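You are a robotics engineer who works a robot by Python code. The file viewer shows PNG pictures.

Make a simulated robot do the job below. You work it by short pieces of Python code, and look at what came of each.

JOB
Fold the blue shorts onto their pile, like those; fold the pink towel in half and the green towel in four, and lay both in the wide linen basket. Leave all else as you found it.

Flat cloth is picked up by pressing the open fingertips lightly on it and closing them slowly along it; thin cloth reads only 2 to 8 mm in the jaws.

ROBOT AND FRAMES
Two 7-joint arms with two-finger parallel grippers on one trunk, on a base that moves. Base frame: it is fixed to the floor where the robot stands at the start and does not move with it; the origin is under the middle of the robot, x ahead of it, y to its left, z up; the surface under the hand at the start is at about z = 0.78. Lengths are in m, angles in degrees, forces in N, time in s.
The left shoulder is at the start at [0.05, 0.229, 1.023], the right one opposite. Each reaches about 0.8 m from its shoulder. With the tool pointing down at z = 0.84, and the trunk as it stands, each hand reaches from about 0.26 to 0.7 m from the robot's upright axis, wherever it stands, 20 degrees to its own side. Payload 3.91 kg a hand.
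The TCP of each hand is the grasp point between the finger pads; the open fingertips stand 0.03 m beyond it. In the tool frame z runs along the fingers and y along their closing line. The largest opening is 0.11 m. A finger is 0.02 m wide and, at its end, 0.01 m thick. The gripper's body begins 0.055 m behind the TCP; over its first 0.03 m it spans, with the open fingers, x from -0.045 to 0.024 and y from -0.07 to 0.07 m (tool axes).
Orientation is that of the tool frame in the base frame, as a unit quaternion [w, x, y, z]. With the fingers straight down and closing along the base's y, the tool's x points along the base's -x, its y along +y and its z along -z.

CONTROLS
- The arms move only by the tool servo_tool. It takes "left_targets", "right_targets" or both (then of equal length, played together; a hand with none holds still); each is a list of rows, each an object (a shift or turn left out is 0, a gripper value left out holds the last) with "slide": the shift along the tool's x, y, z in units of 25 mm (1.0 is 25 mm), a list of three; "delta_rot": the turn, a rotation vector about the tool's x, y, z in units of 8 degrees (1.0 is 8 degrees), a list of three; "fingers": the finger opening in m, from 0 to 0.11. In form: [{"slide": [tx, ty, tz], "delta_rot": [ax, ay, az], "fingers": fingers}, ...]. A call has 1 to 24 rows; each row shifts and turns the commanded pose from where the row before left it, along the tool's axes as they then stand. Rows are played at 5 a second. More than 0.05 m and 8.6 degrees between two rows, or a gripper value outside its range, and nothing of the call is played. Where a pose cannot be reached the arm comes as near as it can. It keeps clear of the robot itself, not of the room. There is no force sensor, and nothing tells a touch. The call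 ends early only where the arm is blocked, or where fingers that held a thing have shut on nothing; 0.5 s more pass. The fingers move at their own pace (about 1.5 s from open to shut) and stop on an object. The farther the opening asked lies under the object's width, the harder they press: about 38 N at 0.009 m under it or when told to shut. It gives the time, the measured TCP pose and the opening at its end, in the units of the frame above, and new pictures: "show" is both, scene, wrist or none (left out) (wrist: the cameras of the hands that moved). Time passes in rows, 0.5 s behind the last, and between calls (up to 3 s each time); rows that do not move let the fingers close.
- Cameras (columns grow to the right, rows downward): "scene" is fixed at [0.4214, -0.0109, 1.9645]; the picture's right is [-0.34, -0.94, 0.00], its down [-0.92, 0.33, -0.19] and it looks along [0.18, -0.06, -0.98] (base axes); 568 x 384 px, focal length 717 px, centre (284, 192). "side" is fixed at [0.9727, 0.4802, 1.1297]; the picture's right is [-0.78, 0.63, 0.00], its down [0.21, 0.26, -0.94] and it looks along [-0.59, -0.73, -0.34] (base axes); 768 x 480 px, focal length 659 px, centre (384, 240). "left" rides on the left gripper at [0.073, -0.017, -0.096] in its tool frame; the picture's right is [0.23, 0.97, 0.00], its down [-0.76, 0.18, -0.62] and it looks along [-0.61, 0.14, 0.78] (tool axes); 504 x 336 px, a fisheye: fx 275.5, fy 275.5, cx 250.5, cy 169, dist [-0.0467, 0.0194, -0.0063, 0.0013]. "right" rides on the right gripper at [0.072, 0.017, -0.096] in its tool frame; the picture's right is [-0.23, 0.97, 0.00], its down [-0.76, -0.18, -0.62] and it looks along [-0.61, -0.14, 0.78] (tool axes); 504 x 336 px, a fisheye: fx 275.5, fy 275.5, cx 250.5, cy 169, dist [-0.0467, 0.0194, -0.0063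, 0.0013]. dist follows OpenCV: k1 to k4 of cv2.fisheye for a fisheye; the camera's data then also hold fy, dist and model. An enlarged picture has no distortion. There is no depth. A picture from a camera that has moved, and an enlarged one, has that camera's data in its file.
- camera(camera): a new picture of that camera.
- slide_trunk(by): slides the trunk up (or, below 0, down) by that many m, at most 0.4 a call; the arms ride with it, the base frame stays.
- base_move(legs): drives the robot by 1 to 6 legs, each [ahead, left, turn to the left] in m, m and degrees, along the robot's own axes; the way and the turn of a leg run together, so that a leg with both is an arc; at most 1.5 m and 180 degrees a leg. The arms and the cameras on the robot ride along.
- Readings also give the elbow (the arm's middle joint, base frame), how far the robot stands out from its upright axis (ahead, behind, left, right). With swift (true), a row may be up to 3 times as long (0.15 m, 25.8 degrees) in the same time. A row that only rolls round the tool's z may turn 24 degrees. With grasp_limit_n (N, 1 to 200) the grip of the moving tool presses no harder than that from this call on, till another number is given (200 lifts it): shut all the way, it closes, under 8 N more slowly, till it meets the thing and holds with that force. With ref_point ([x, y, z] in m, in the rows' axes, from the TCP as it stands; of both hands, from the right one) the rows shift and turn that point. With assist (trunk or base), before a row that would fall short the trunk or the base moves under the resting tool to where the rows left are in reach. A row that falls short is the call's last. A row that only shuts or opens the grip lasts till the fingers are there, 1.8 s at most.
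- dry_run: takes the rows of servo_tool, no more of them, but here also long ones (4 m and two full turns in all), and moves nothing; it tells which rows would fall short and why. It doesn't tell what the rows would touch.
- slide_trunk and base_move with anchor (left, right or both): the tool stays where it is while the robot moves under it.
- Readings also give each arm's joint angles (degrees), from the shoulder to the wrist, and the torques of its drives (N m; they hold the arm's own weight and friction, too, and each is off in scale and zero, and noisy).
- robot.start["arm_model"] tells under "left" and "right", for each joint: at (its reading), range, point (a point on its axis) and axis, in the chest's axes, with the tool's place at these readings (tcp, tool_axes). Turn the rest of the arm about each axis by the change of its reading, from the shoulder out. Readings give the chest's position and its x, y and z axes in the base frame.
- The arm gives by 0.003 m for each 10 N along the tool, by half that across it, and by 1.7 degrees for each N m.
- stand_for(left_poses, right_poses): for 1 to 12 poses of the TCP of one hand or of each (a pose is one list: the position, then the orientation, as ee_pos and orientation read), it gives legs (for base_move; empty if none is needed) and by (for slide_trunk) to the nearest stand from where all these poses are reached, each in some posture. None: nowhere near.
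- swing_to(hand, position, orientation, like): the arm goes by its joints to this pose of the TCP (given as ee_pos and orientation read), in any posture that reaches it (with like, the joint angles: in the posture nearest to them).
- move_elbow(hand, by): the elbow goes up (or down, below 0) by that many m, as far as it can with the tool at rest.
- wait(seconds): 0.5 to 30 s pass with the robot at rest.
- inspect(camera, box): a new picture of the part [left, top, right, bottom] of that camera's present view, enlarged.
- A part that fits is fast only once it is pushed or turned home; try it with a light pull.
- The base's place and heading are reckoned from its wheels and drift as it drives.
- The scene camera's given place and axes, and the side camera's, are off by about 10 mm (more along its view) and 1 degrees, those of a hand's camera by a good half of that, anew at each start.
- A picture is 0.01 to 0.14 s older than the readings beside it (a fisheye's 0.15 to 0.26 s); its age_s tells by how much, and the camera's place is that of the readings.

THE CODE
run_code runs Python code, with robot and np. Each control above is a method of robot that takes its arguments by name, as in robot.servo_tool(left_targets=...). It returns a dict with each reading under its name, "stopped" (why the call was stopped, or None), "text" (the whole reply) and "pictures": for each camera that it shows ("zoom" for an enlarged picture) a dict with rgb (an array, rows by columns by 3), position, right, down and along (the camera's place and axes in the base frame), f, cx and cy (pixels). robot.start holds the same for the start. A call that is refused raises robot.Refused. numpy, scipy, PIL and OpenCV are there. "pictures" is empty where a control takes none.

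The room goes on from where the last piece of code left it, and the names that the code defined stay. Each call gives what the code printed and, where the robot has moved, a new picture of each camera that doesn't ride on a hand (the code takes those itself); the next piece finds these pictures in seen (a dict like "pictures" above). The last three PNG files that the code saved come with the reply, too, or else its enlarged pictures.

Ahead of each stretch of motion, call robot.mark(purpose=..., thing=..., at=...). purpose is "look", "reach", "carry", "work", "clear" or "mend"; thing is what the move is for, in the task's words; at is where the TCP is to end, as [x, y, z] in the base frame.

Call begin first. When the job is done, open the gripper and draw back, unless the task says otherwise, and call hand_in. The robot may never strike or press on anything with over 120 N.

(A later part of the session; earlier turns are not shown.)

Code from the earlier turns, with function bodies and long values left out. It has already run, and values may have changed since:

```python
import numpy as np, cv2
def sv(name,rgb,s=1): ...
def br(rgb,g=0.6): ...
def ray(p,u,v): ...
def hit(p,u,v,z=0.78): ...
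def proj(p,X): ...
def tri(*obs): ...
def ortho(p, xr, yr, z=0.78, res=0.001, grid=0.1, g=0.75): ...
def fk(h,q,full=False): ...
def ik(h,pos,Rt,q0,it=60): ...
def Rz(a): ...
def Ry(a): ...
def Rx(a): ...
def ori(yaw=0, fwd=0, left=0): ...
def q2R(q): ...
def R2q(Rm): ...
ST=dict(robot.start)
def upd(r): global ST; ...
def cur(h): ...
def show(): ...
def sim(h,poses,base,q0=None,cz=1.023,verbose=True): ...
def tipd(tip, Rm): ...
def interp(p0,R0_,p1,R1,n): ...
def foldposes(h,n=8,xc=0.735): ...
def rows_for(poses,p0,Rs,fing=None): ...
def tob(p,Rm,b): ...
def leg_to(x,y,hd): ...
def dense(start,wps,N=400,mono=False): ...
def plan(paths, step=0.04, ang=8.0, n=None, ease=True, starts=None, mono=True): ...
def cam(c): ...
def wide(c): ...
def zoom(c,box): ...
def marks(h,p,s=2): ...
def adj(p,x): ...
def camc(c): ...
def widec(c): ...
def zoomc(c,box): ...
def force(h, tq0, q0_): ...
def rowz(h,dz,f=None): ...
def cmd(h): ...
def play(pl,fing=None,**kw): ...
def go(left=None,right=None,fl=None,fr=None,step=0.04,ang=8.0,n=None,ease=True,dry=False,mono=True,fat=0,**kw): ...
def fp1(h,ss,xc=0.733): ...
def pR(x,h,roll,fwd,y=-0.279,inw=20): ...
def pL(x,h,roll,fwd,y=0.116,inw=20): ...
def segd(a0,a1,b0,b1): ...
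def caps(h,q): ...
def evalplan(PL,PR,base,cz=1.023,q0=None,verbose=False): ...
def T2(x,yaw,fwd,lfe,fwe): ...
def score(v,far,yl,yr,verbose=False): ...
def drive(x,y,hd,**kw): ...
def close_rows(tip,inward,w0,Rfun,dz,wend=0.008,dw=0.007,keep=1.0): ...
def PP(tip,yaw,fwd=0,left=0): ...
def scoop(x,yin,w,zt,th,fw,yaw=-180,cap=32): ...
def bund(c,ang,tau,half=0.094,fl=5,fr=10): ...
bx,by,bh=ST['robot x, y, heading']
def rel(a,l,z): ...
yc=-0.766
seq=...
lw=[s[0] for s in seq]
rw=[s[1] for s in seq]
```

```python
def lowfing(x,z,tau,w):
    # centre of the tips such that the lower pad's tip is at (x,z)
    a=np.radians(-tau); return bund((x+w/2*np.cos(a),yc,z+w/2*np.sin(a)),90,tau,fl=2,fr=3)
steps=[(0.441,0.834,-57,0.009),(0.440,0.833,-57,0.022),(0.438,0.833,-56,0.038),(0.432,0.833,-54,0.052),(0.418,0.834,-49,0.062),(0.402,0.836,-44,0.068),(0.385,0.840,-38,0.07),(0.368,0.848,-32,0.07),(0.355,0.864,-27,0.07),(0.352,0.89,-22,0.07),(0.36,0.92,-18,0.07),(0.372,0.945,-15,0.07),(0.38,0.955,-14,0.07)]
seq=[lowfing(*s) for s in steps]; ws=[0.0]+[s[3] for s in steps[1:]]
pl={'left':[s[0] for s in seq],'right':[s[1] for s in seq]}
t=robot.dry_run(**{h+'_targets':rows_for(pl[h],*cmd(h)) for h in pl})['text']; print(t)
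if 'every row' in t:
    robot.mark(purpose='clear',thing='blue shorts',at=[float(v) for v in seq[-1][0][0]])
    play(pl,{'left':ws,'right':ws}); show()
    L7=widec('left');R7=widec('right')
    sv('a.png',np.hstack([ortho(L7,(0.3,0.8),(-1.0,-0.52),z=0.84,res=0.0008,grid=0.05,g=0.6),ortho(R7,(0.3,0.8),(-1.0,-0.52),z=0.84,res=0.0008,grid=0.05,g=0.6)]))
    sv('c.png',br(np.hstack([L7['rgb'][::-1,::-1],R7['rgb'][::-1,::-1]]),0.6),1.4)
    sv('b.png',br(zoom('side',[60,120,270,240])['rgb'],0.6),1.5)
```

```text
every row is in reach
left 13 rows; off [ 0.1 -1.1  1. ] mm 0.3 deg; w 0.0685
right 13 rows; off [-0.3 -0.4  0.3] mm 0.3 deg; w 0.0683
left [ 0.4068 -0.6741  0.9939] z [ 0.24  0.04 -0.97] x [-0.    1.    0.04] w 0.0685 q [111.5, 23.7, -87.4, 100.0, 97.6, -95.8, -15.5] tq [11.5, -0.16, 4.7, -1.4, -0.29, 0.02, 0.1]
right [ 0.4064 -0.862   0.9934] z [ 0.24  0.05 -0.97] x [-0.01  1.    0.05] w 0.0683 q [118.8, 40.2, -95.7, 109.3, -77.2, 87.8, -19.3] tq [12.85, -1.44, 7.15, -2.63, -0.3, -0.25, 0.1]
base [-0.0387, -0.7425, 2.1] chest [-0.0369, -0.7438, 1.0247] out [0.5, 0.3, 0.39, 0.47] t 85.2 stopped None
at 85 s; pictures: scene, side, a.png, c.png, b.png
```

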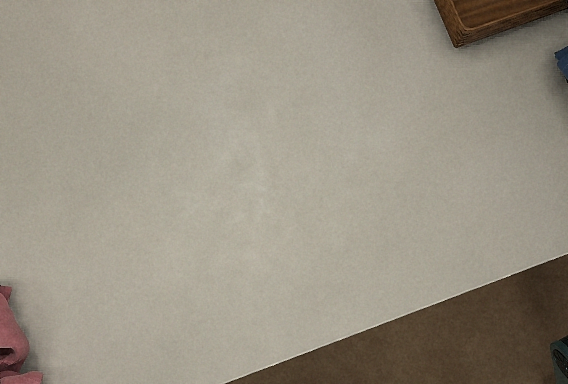

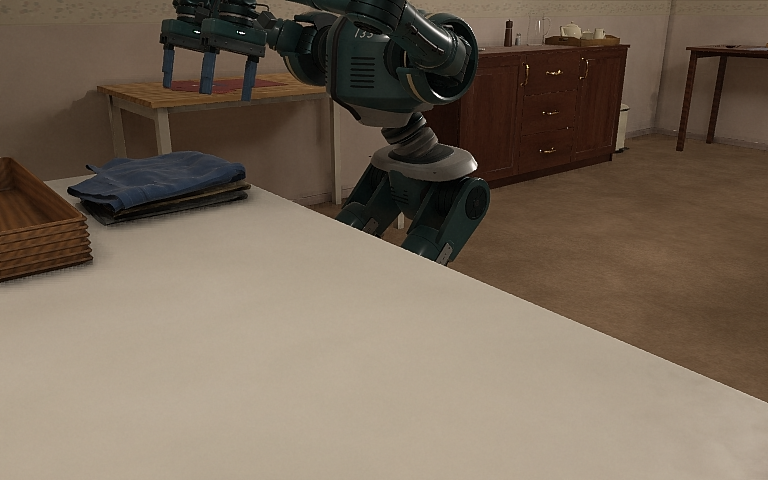

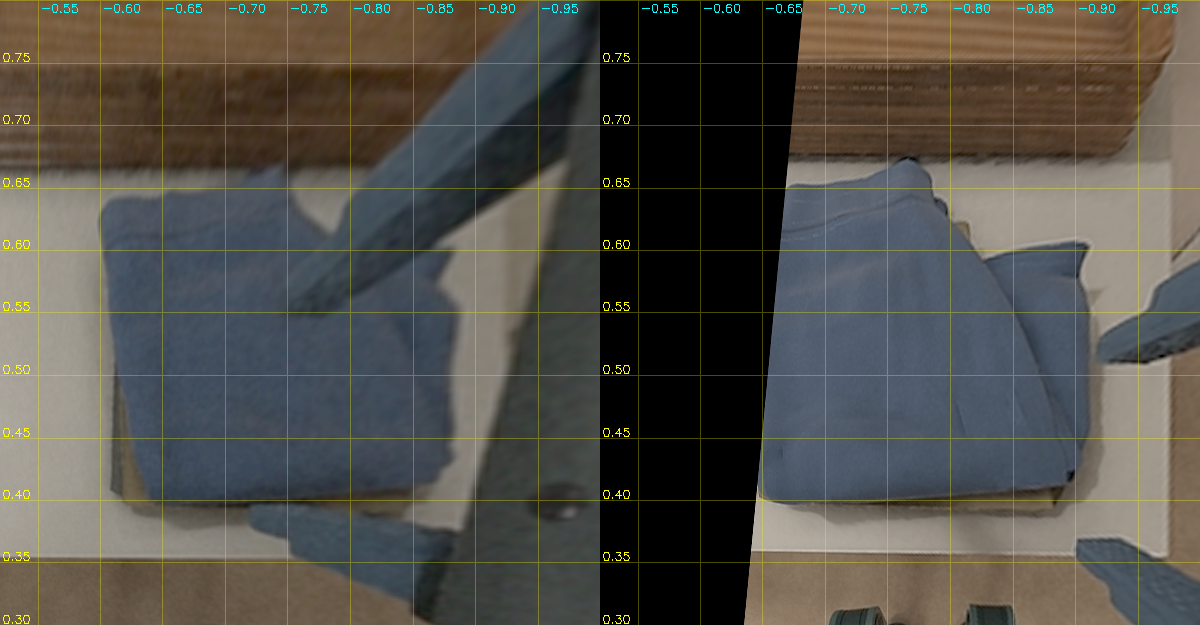

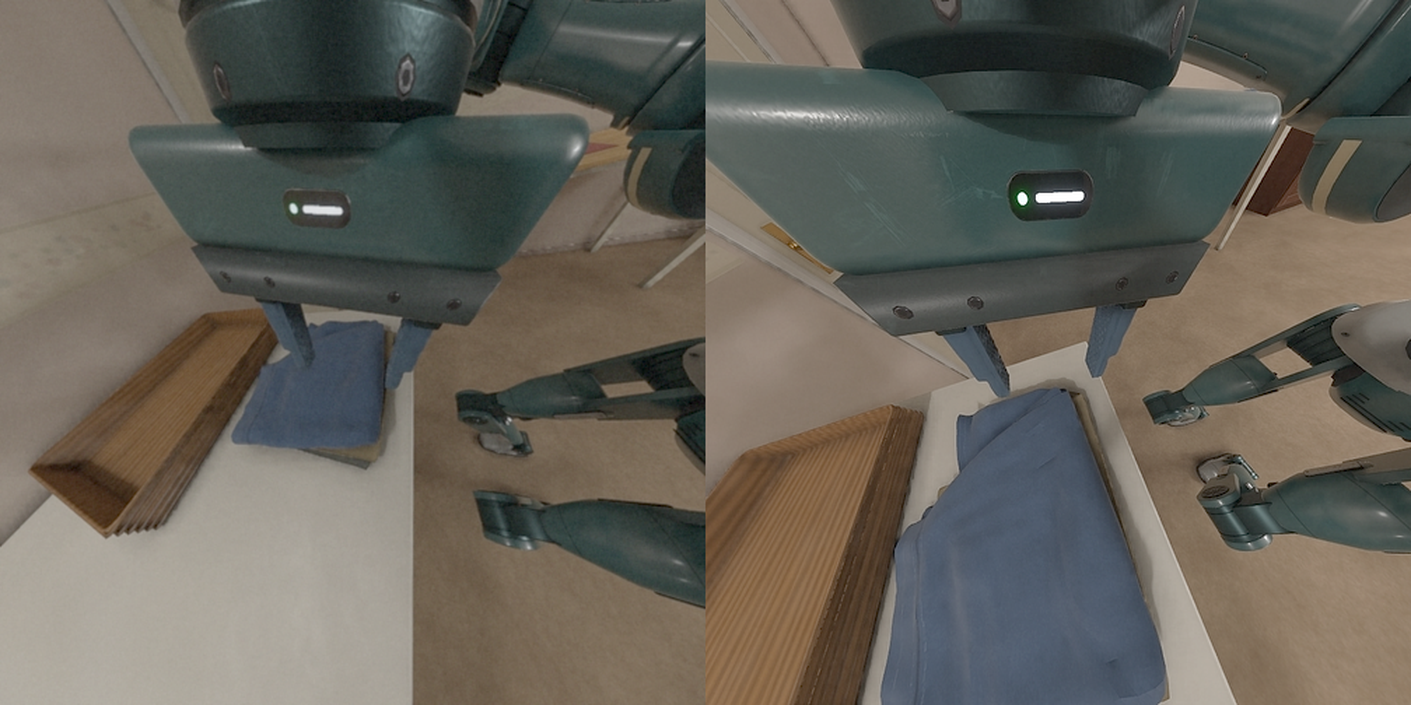

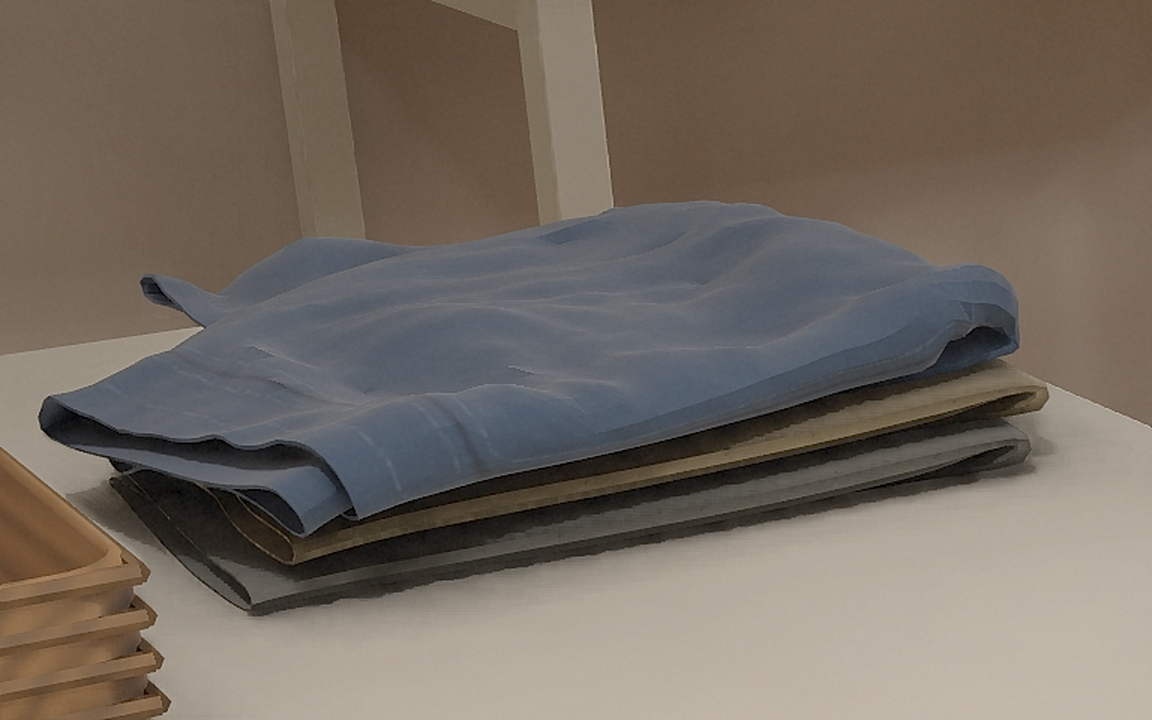

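```python
robot.mark(purpose='reach',thing='pink towel',at=[0.47,0.55,1.0])
drive(0.0,0.27,18); show()
lw=[PP((0.44,0.56,0.98),30,12,8)];rw=[PP((0.53,0.30,0.95),50,12,8)]
lw=[PP((0.44,0.56,0.98),30,12,8)];rw=[PP((0.53,0.27,0.95),15,12,8)]
if go(lw,rw,dry=True):
    go(lw,rw,fl=0.06,fr=0.06); show()
    L8=widec('left');R8=widec('right')
    sv('a.png',br(L8['rgb'][::-1,::-1],0.7),2);sv('b.png',br(R8['rgb'][::-1,::-1],0.7),2)
    L9=camc('left'); sv('c.png',br(L9['rgb'][::-1,::-1],0.7),2)
```

```text
left [0.4133 0.4556 0.9933] z [ 0.22  0.1  -0.97] x [-0.28  0.96  0.03] w 0.0685 q [111.5, 23.8, -87.4, 100.2, 97.4, -95.8, -15.4] tq [11.27, -0.04, 5.02, -1.75, -0.2, -0.03, 0.06]
right [0.4638 0.2743 0.993 ] z [ 0.22  0.11 -0.97] x [-0.28  0.96  0.05] w 0.0683 q [118.8, 40.2, -95.8, 109.5, -77.4, 87.7, -19.1] tq [12.5, -1.73, 7.24, -2.89, -0.21, -0.13, 0.05]
base [0.0025, 0.268, 18.0] chest [0.0053, 0.2678, 1.0246] out [0.5, 0.3, 0.39, 0.47] t 94.1 stopped None
15 rows: every row is in reach
left 15 rows; off [-0.5  0.1 -0. ] mm 0.3 deg; w 0.0605
right 15 rows; off [0.2 0.1 0.3] mm 0.2 deg; w 0.0602
left [0.4333 0.556  1.0115] z [ 0.2   0.14 -0.97] x [-0.84 -0.48 -0.25] w 0.0605 q [114.9, 33.1, -92.4, 93.6, 97.5, -96.7, 72.2] tq [11.83, -0.73, 4.9, -1.42, -0.29, 0.03, 0.12]
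right [0.524  0.266  0.9817] z [ 0.21  0.14 -0.97] x [-0.94 -0.24 -0.24] w 0.0602 q [111.0, 41.0, -91.9, 99.2, -82.2, 88.6, -118.4] tq [14.08, -2.33, 7.57, -2.28, -0.16, -0.14, 0.1]
base [0.0025, 0.268, 18.0] chest [0.005, 0.2678, 1.024] out [0.53, 0.3, 0.44, 0.48] t 97.5 stopped None
at 97 s; pictures: scene, side, a.png, b.png, c.png
```

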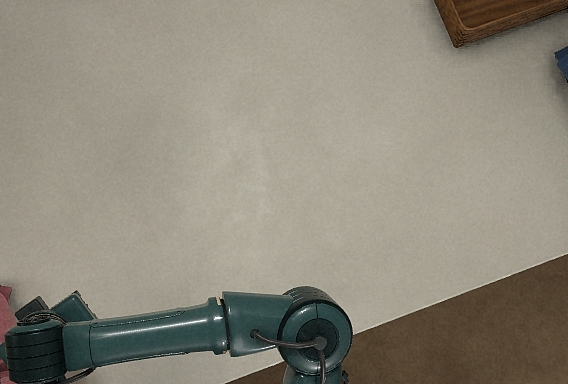

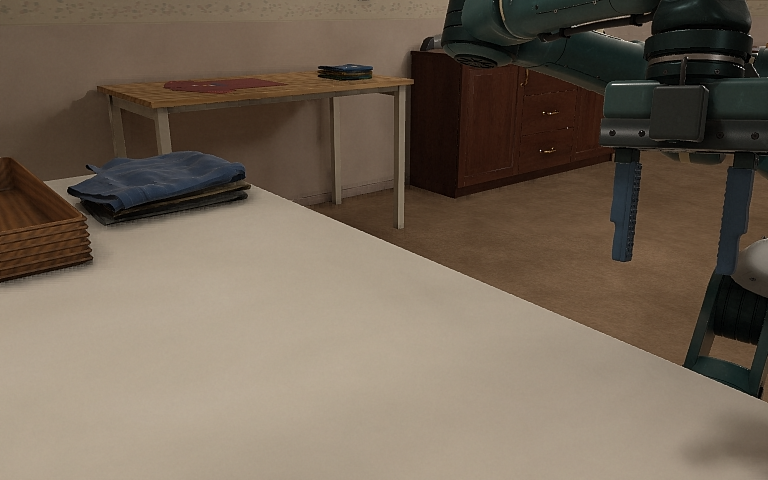

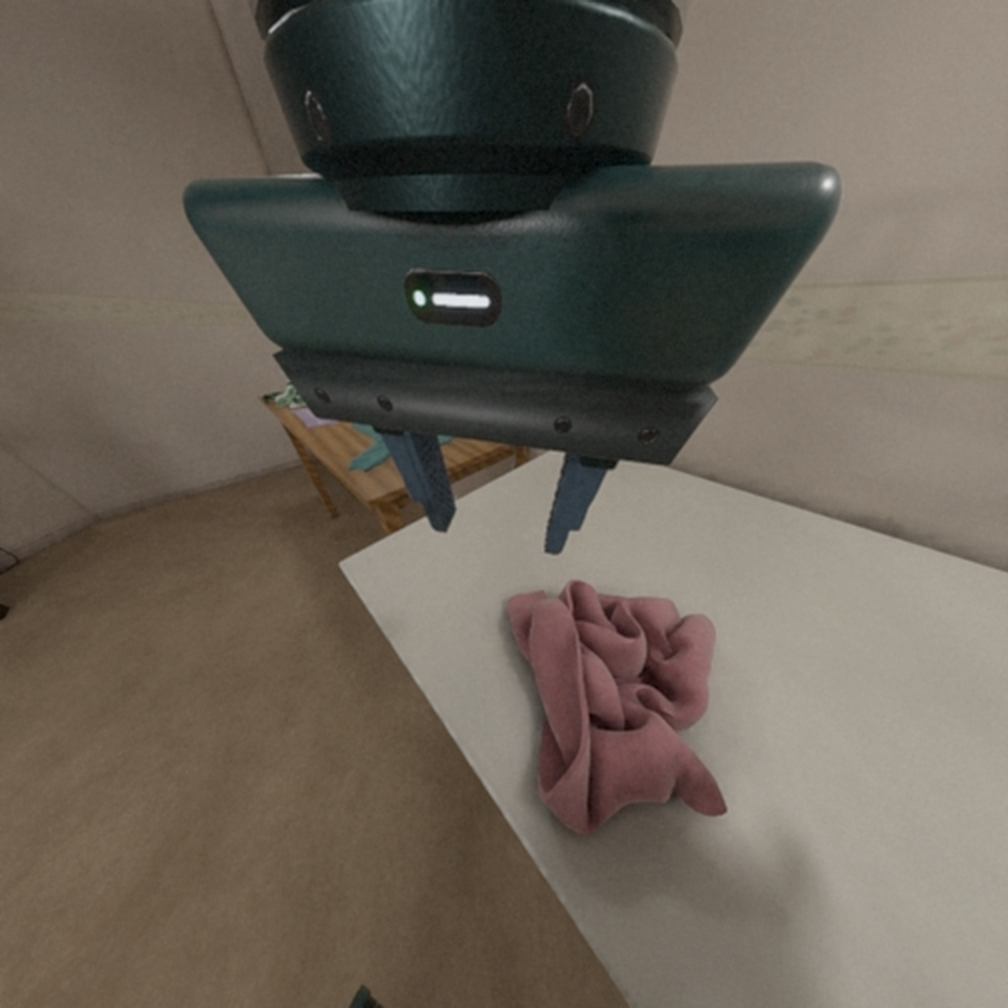

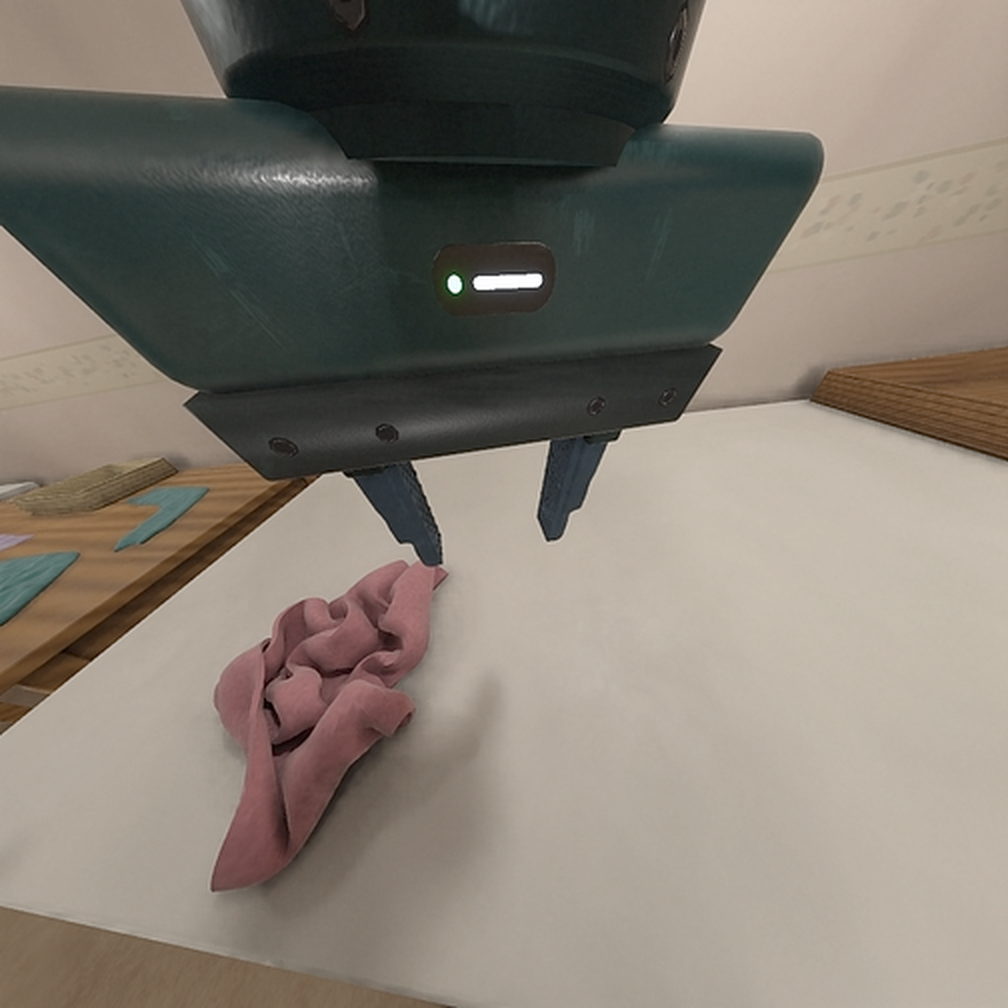

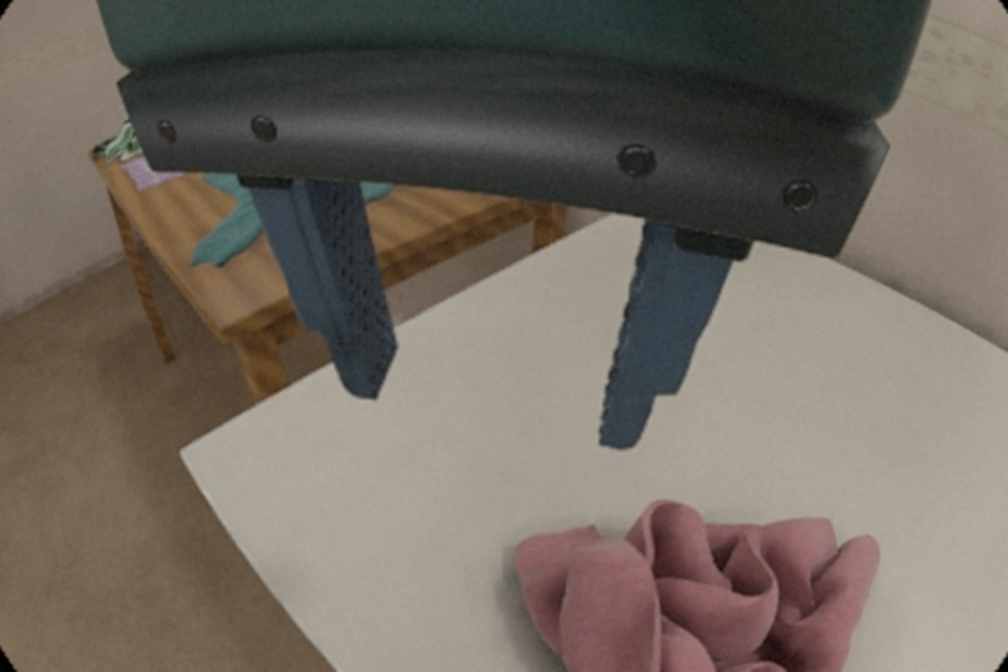

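```python
z1=zoomc('left',[410,230,480,300]); z2=zoomc('right',[470,60,504,230]); z3=zoomc('left',[60,0,260,100]); z4=zoomc('right',[290,0,480,130])
print({k:v for k,v in z3.items() if k in('f','cx','cy')},{k:v for k,v in z4.items() if k in('f','cx','cy')})
sv('a.png',np.hstack([br(z1['rgb'][::-1,::-1],0.7),br(z2['rgb'][::-1,::-1],0.7)]),1.5)
sv('b.png',br(z3['rgb'][::-1,::-1],0.7),2); sv('c.png',br(z4['rgb'][::-1,::-1],0.7),2)
```

```text
{'f': 460.8, 'cx': 485.2, 'cy': 526.2} {'f': 377.8, 'cx': -55.3, 'cy': 484.8}
at 97 s; pictures: a.png, b.png, c.png
```

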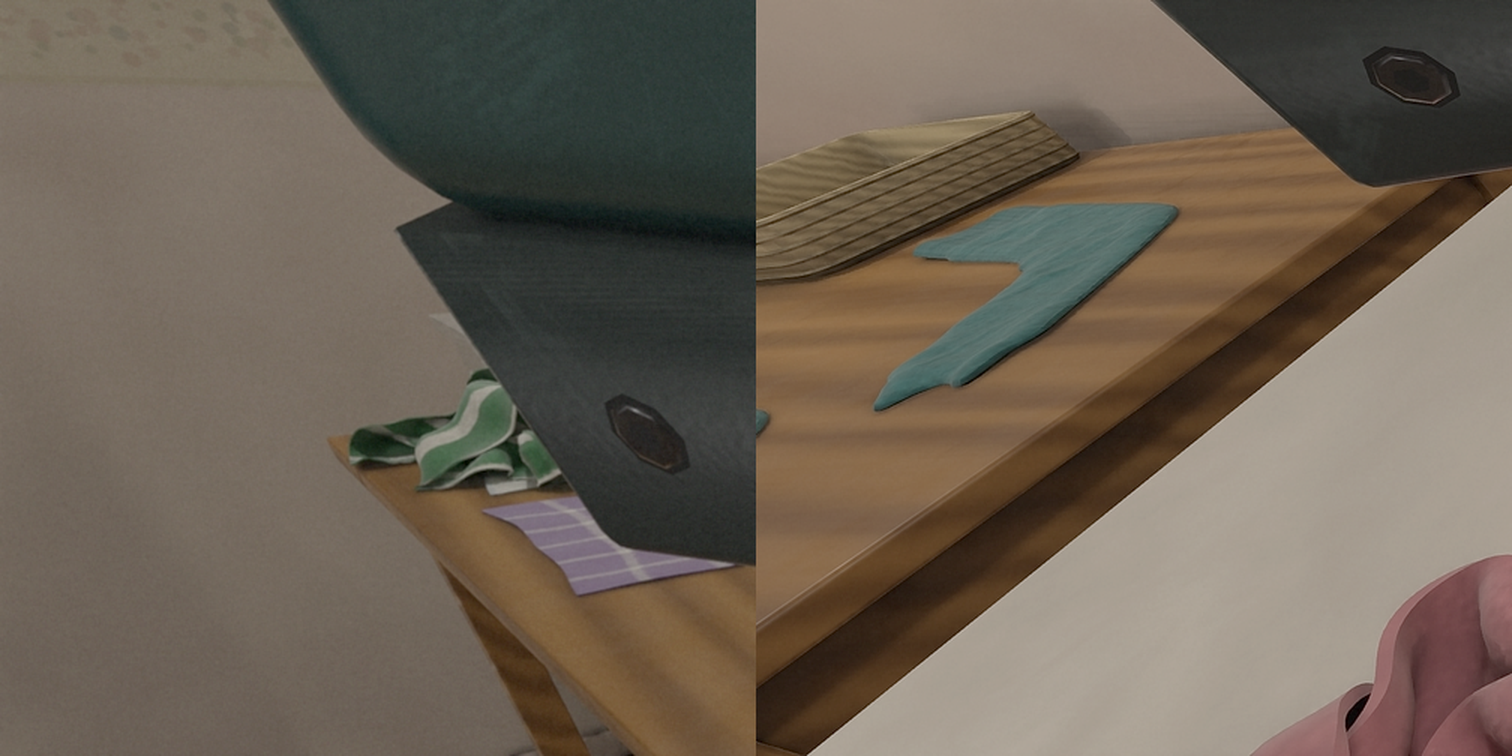

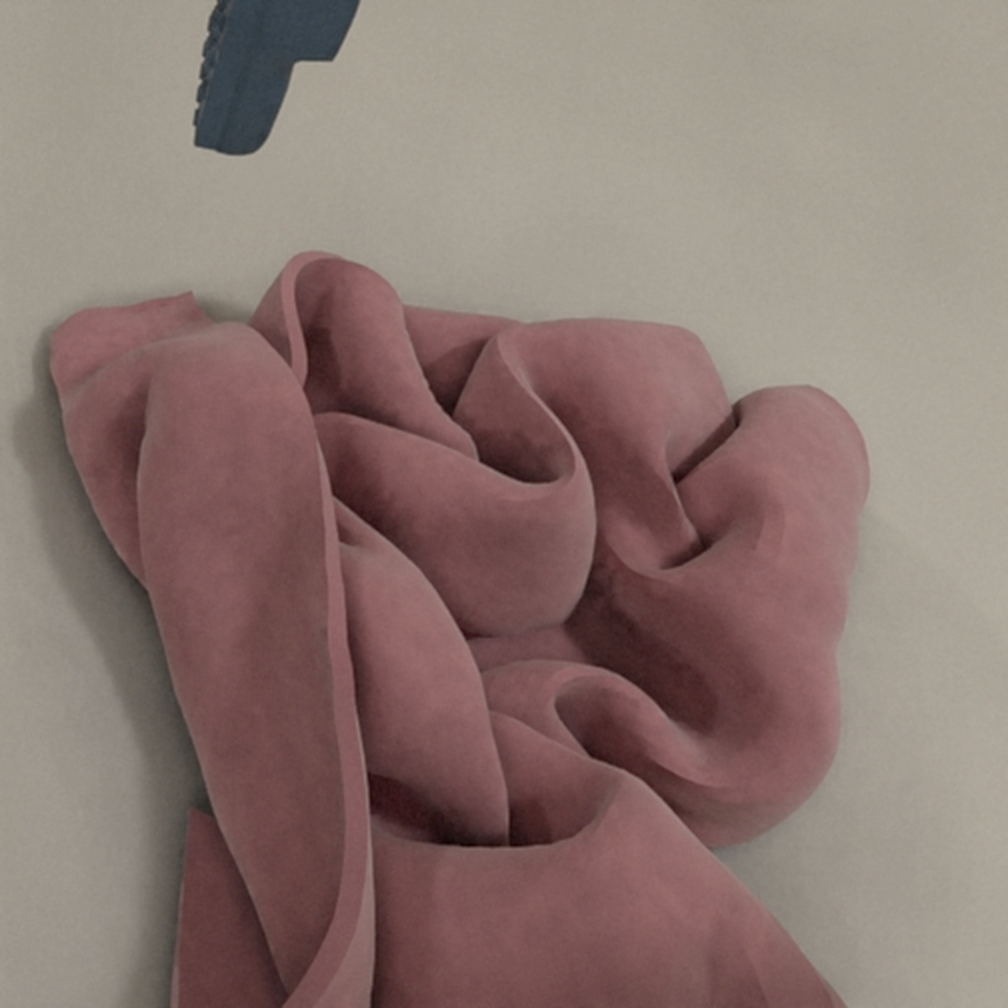

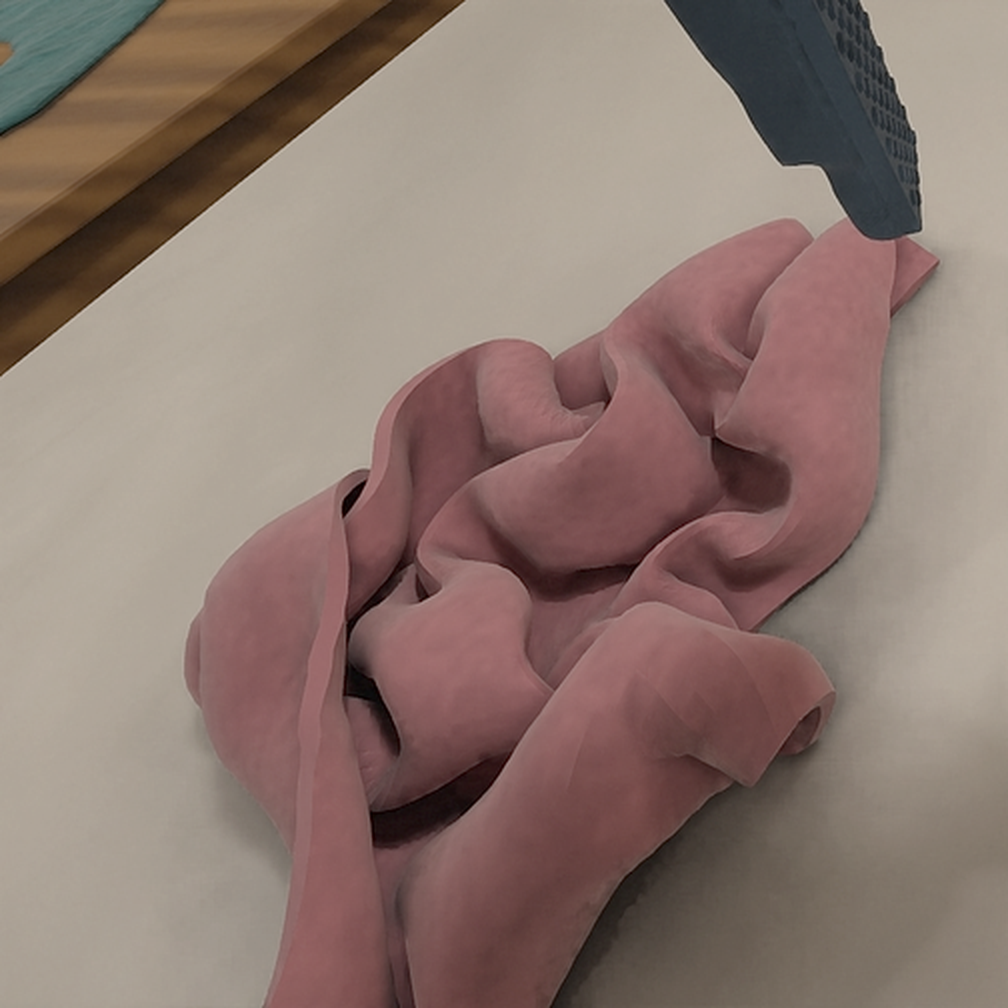

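```python
z5=zoomc('left',[30,0,300,8]); z6=zoomc('right',[320,0,504,8]); z7=zoom('scene',[0,270,80,384])
sv('a.png',br(z5['rgb'][::-1,::-1],0.7),2); sv('b.png',br(z6['rgb'][::-1,::-1],0.7),2); sv('c.png',br(z7['rgb'],0.7),1.5)
def up(z,u,v,s=2): # pixel of a saved, turned picture -> pixel of the zoom
    H,W=z['rgb'].shape[:2]; return (z,W-0.5-u/s,H-0.5-v/s)
print('C1',hit(*up(z4,938,262),0.785),'C4',hit(*up(z3,192,292),0.79),'C3',hit(*up(z3,190,810),0.785),'C2',hit(*up(z4,750,785),0.80))
```

```text
C1 [0.62580695 0.36934387 0.785     ] C4 [0.54533952 0.5668989  0.79      ] C3 [0.43100499 0.48754332 0.785     ] C2 [0.45999589 0.37522472 0.8       ]
at 97 s; pictures: a.png, b.png, c.png
```

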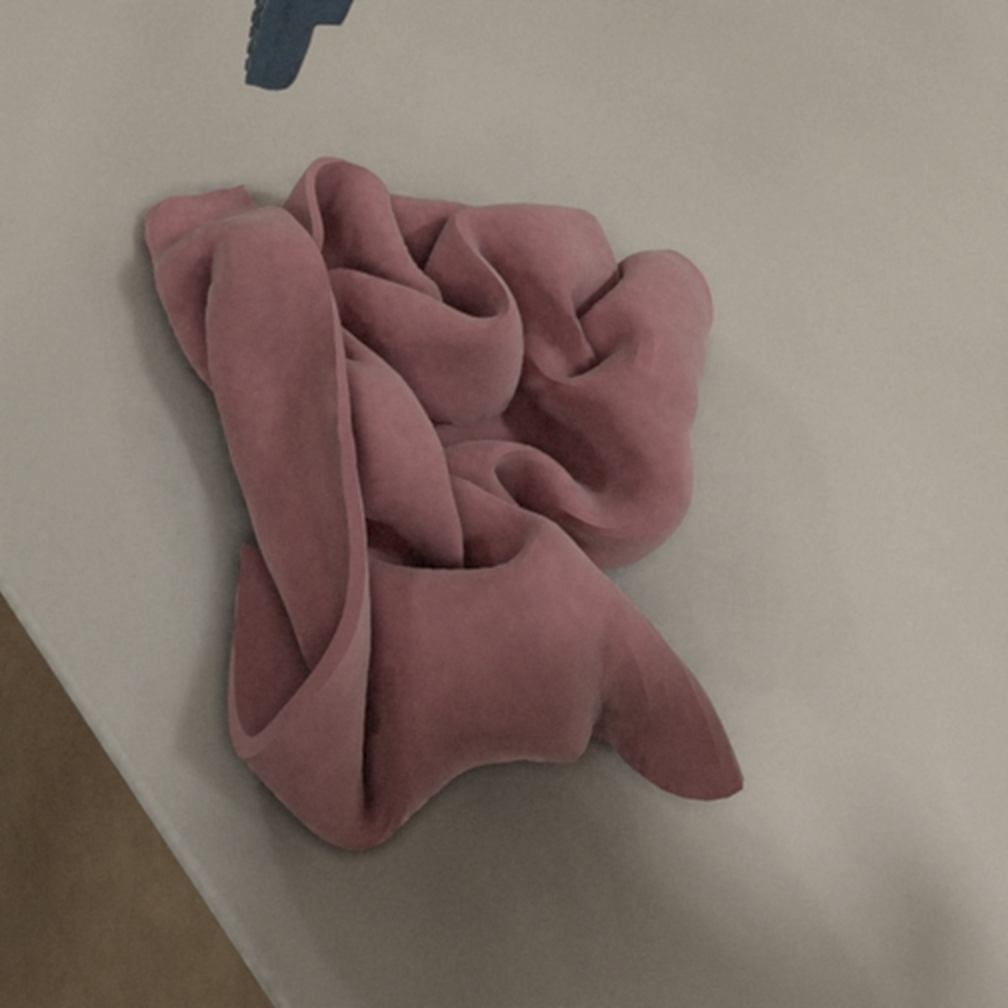

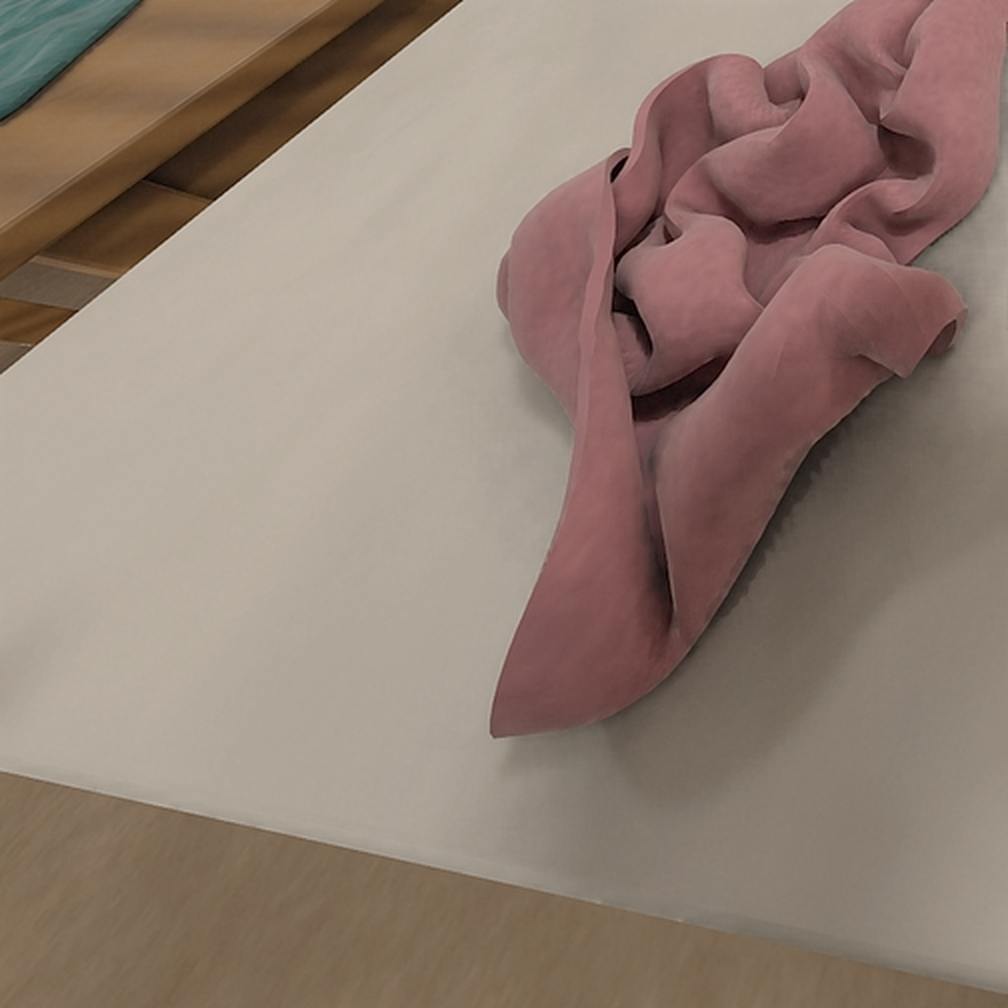

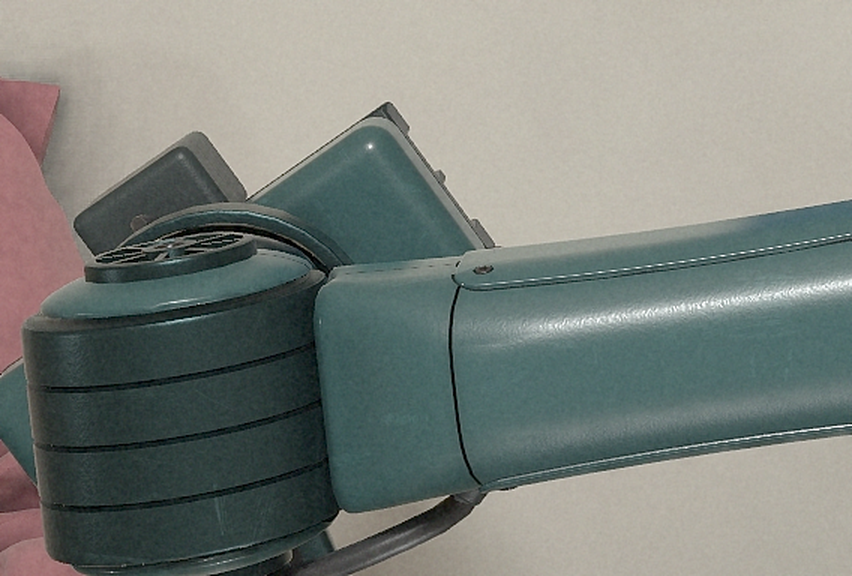

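```python
z8=zoomc('right',[280,70,350,130])
sv('a.png',np.hstack([ortho(z8,(0.53,0.68),(0.33,0.48),z=0.785,res=0.00025,grid=0.025,g=0.6),ortho(z7,(0.53+0.025,0.68+0.025),(0.33+0.02,0.48+0.02),z=0.785,res=0.00025,grid=0.025,g=0.6)]))
sv('b.png',br(z8['rgb'][::-1,::-1],0.7),1.6)
sv('c.png',ortho(z5,(0.33,0.68),(0.3,0.65),z=0.80,res=0.0004,grid=0.05,g=0.6))
print(hit(z7,60/1.5,84/1.5,0.785))
```

```text
[0.63832505 0.38392038 0.785     ]
at 97 s; pictures: a.png, b.png, c.png
```

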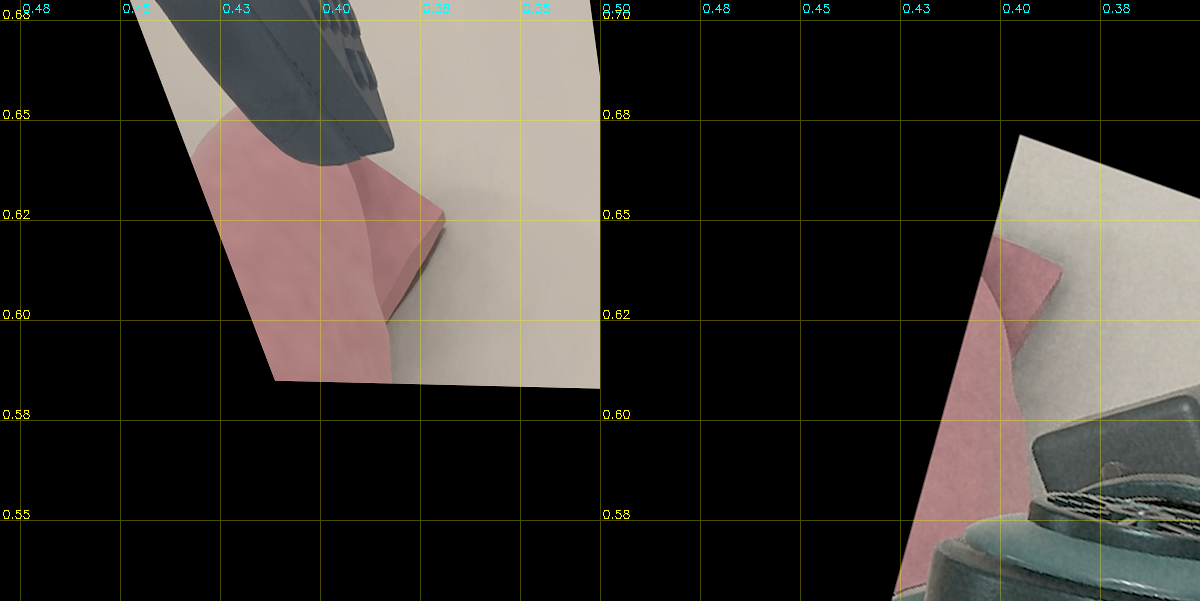

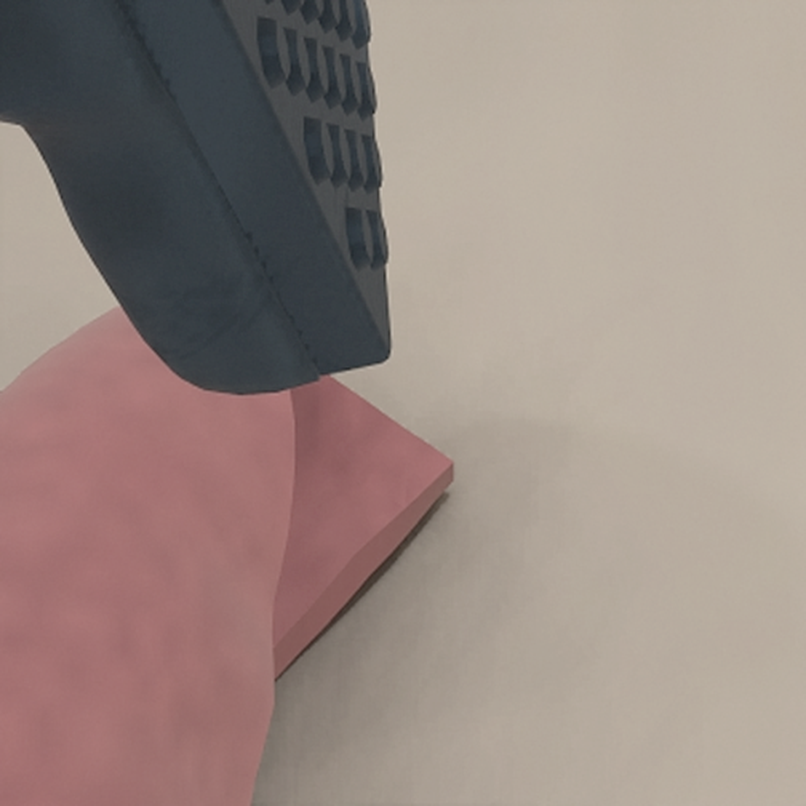

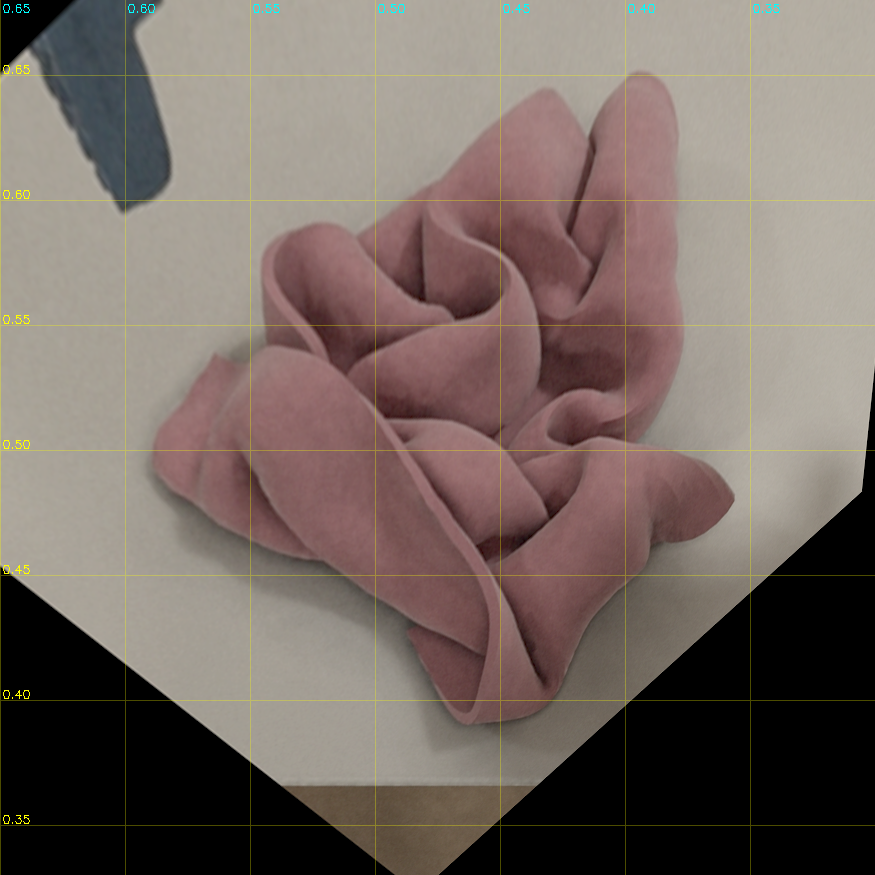

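```python
print('tip',tri(up(z5,742,785),up(z4,833,695)))
print('corner',tri(up(z5,672,793),up(z4,750,785)), tri(up(z5,700,798),up(z4,750,785)))
print('crease',tri(up(z5,603,725),up(z4,660,745)))
print('near tip',tri(up(z5,243,755),up(z6,493,737)))
z9=zoomc('right',[305,0,375,40]); sv('a.png',br(z9['rgb'][::-1,::-1],0.6),2)
```

```text
tip (array([0.4784, 0.358 , 0.8033]), array([0.0008, 0.0008]))
corner (array([0.4614, 0.373 , 0.8059]), array([0.002, 0.002])) (array([0.4618, 0.3699, 0.8128]), array([0.0032, 0.0032]))
crease (array([0.4627, 0.3937, 0.8154]), array([0.0022, 0.0022]))
near tip (array([0.3892, 0.4617, 0.8015]), array([0.002, 0.002]))
at 97 s; pictures: a.png
```

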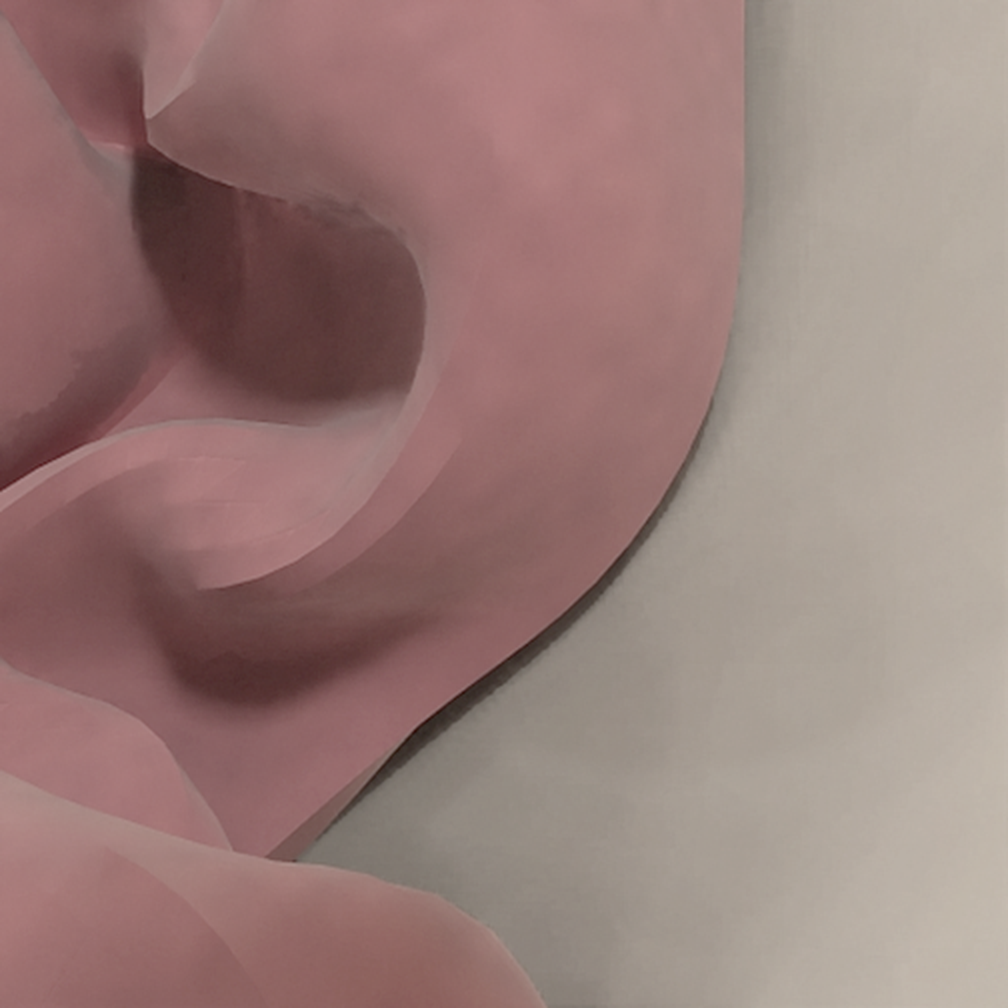

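```python
Rr=camc('right');Ll=camc('left')
print(proj(Rr,np.array([0.472,0.368,0.805])),proj(Ll,np.array([0.431,0.4875,0.785])),proj(Ll,np.array([0.53,0.575,0.795])))
za=zoomc('right',[290,0,380,3]); zb=zoomc('left',[185,35,255,95]); zc=zoomc('left',[140,0,280,3])
sv('a.png',br(za['rgb'][::-1,::-1],0.6),2);sv('b.png',br(zb['rgb'][::-1,::-1],0.6),2);sv('c.png',br(zc['rgb'][::-1,::-1],0.6),2)
```

```text
[343.04159228 -21.71374536] [214.51509732 -31.66824785] [218.4508664   71.81749168]
at 97 s; pictures: a.png, b.png, c.png
```

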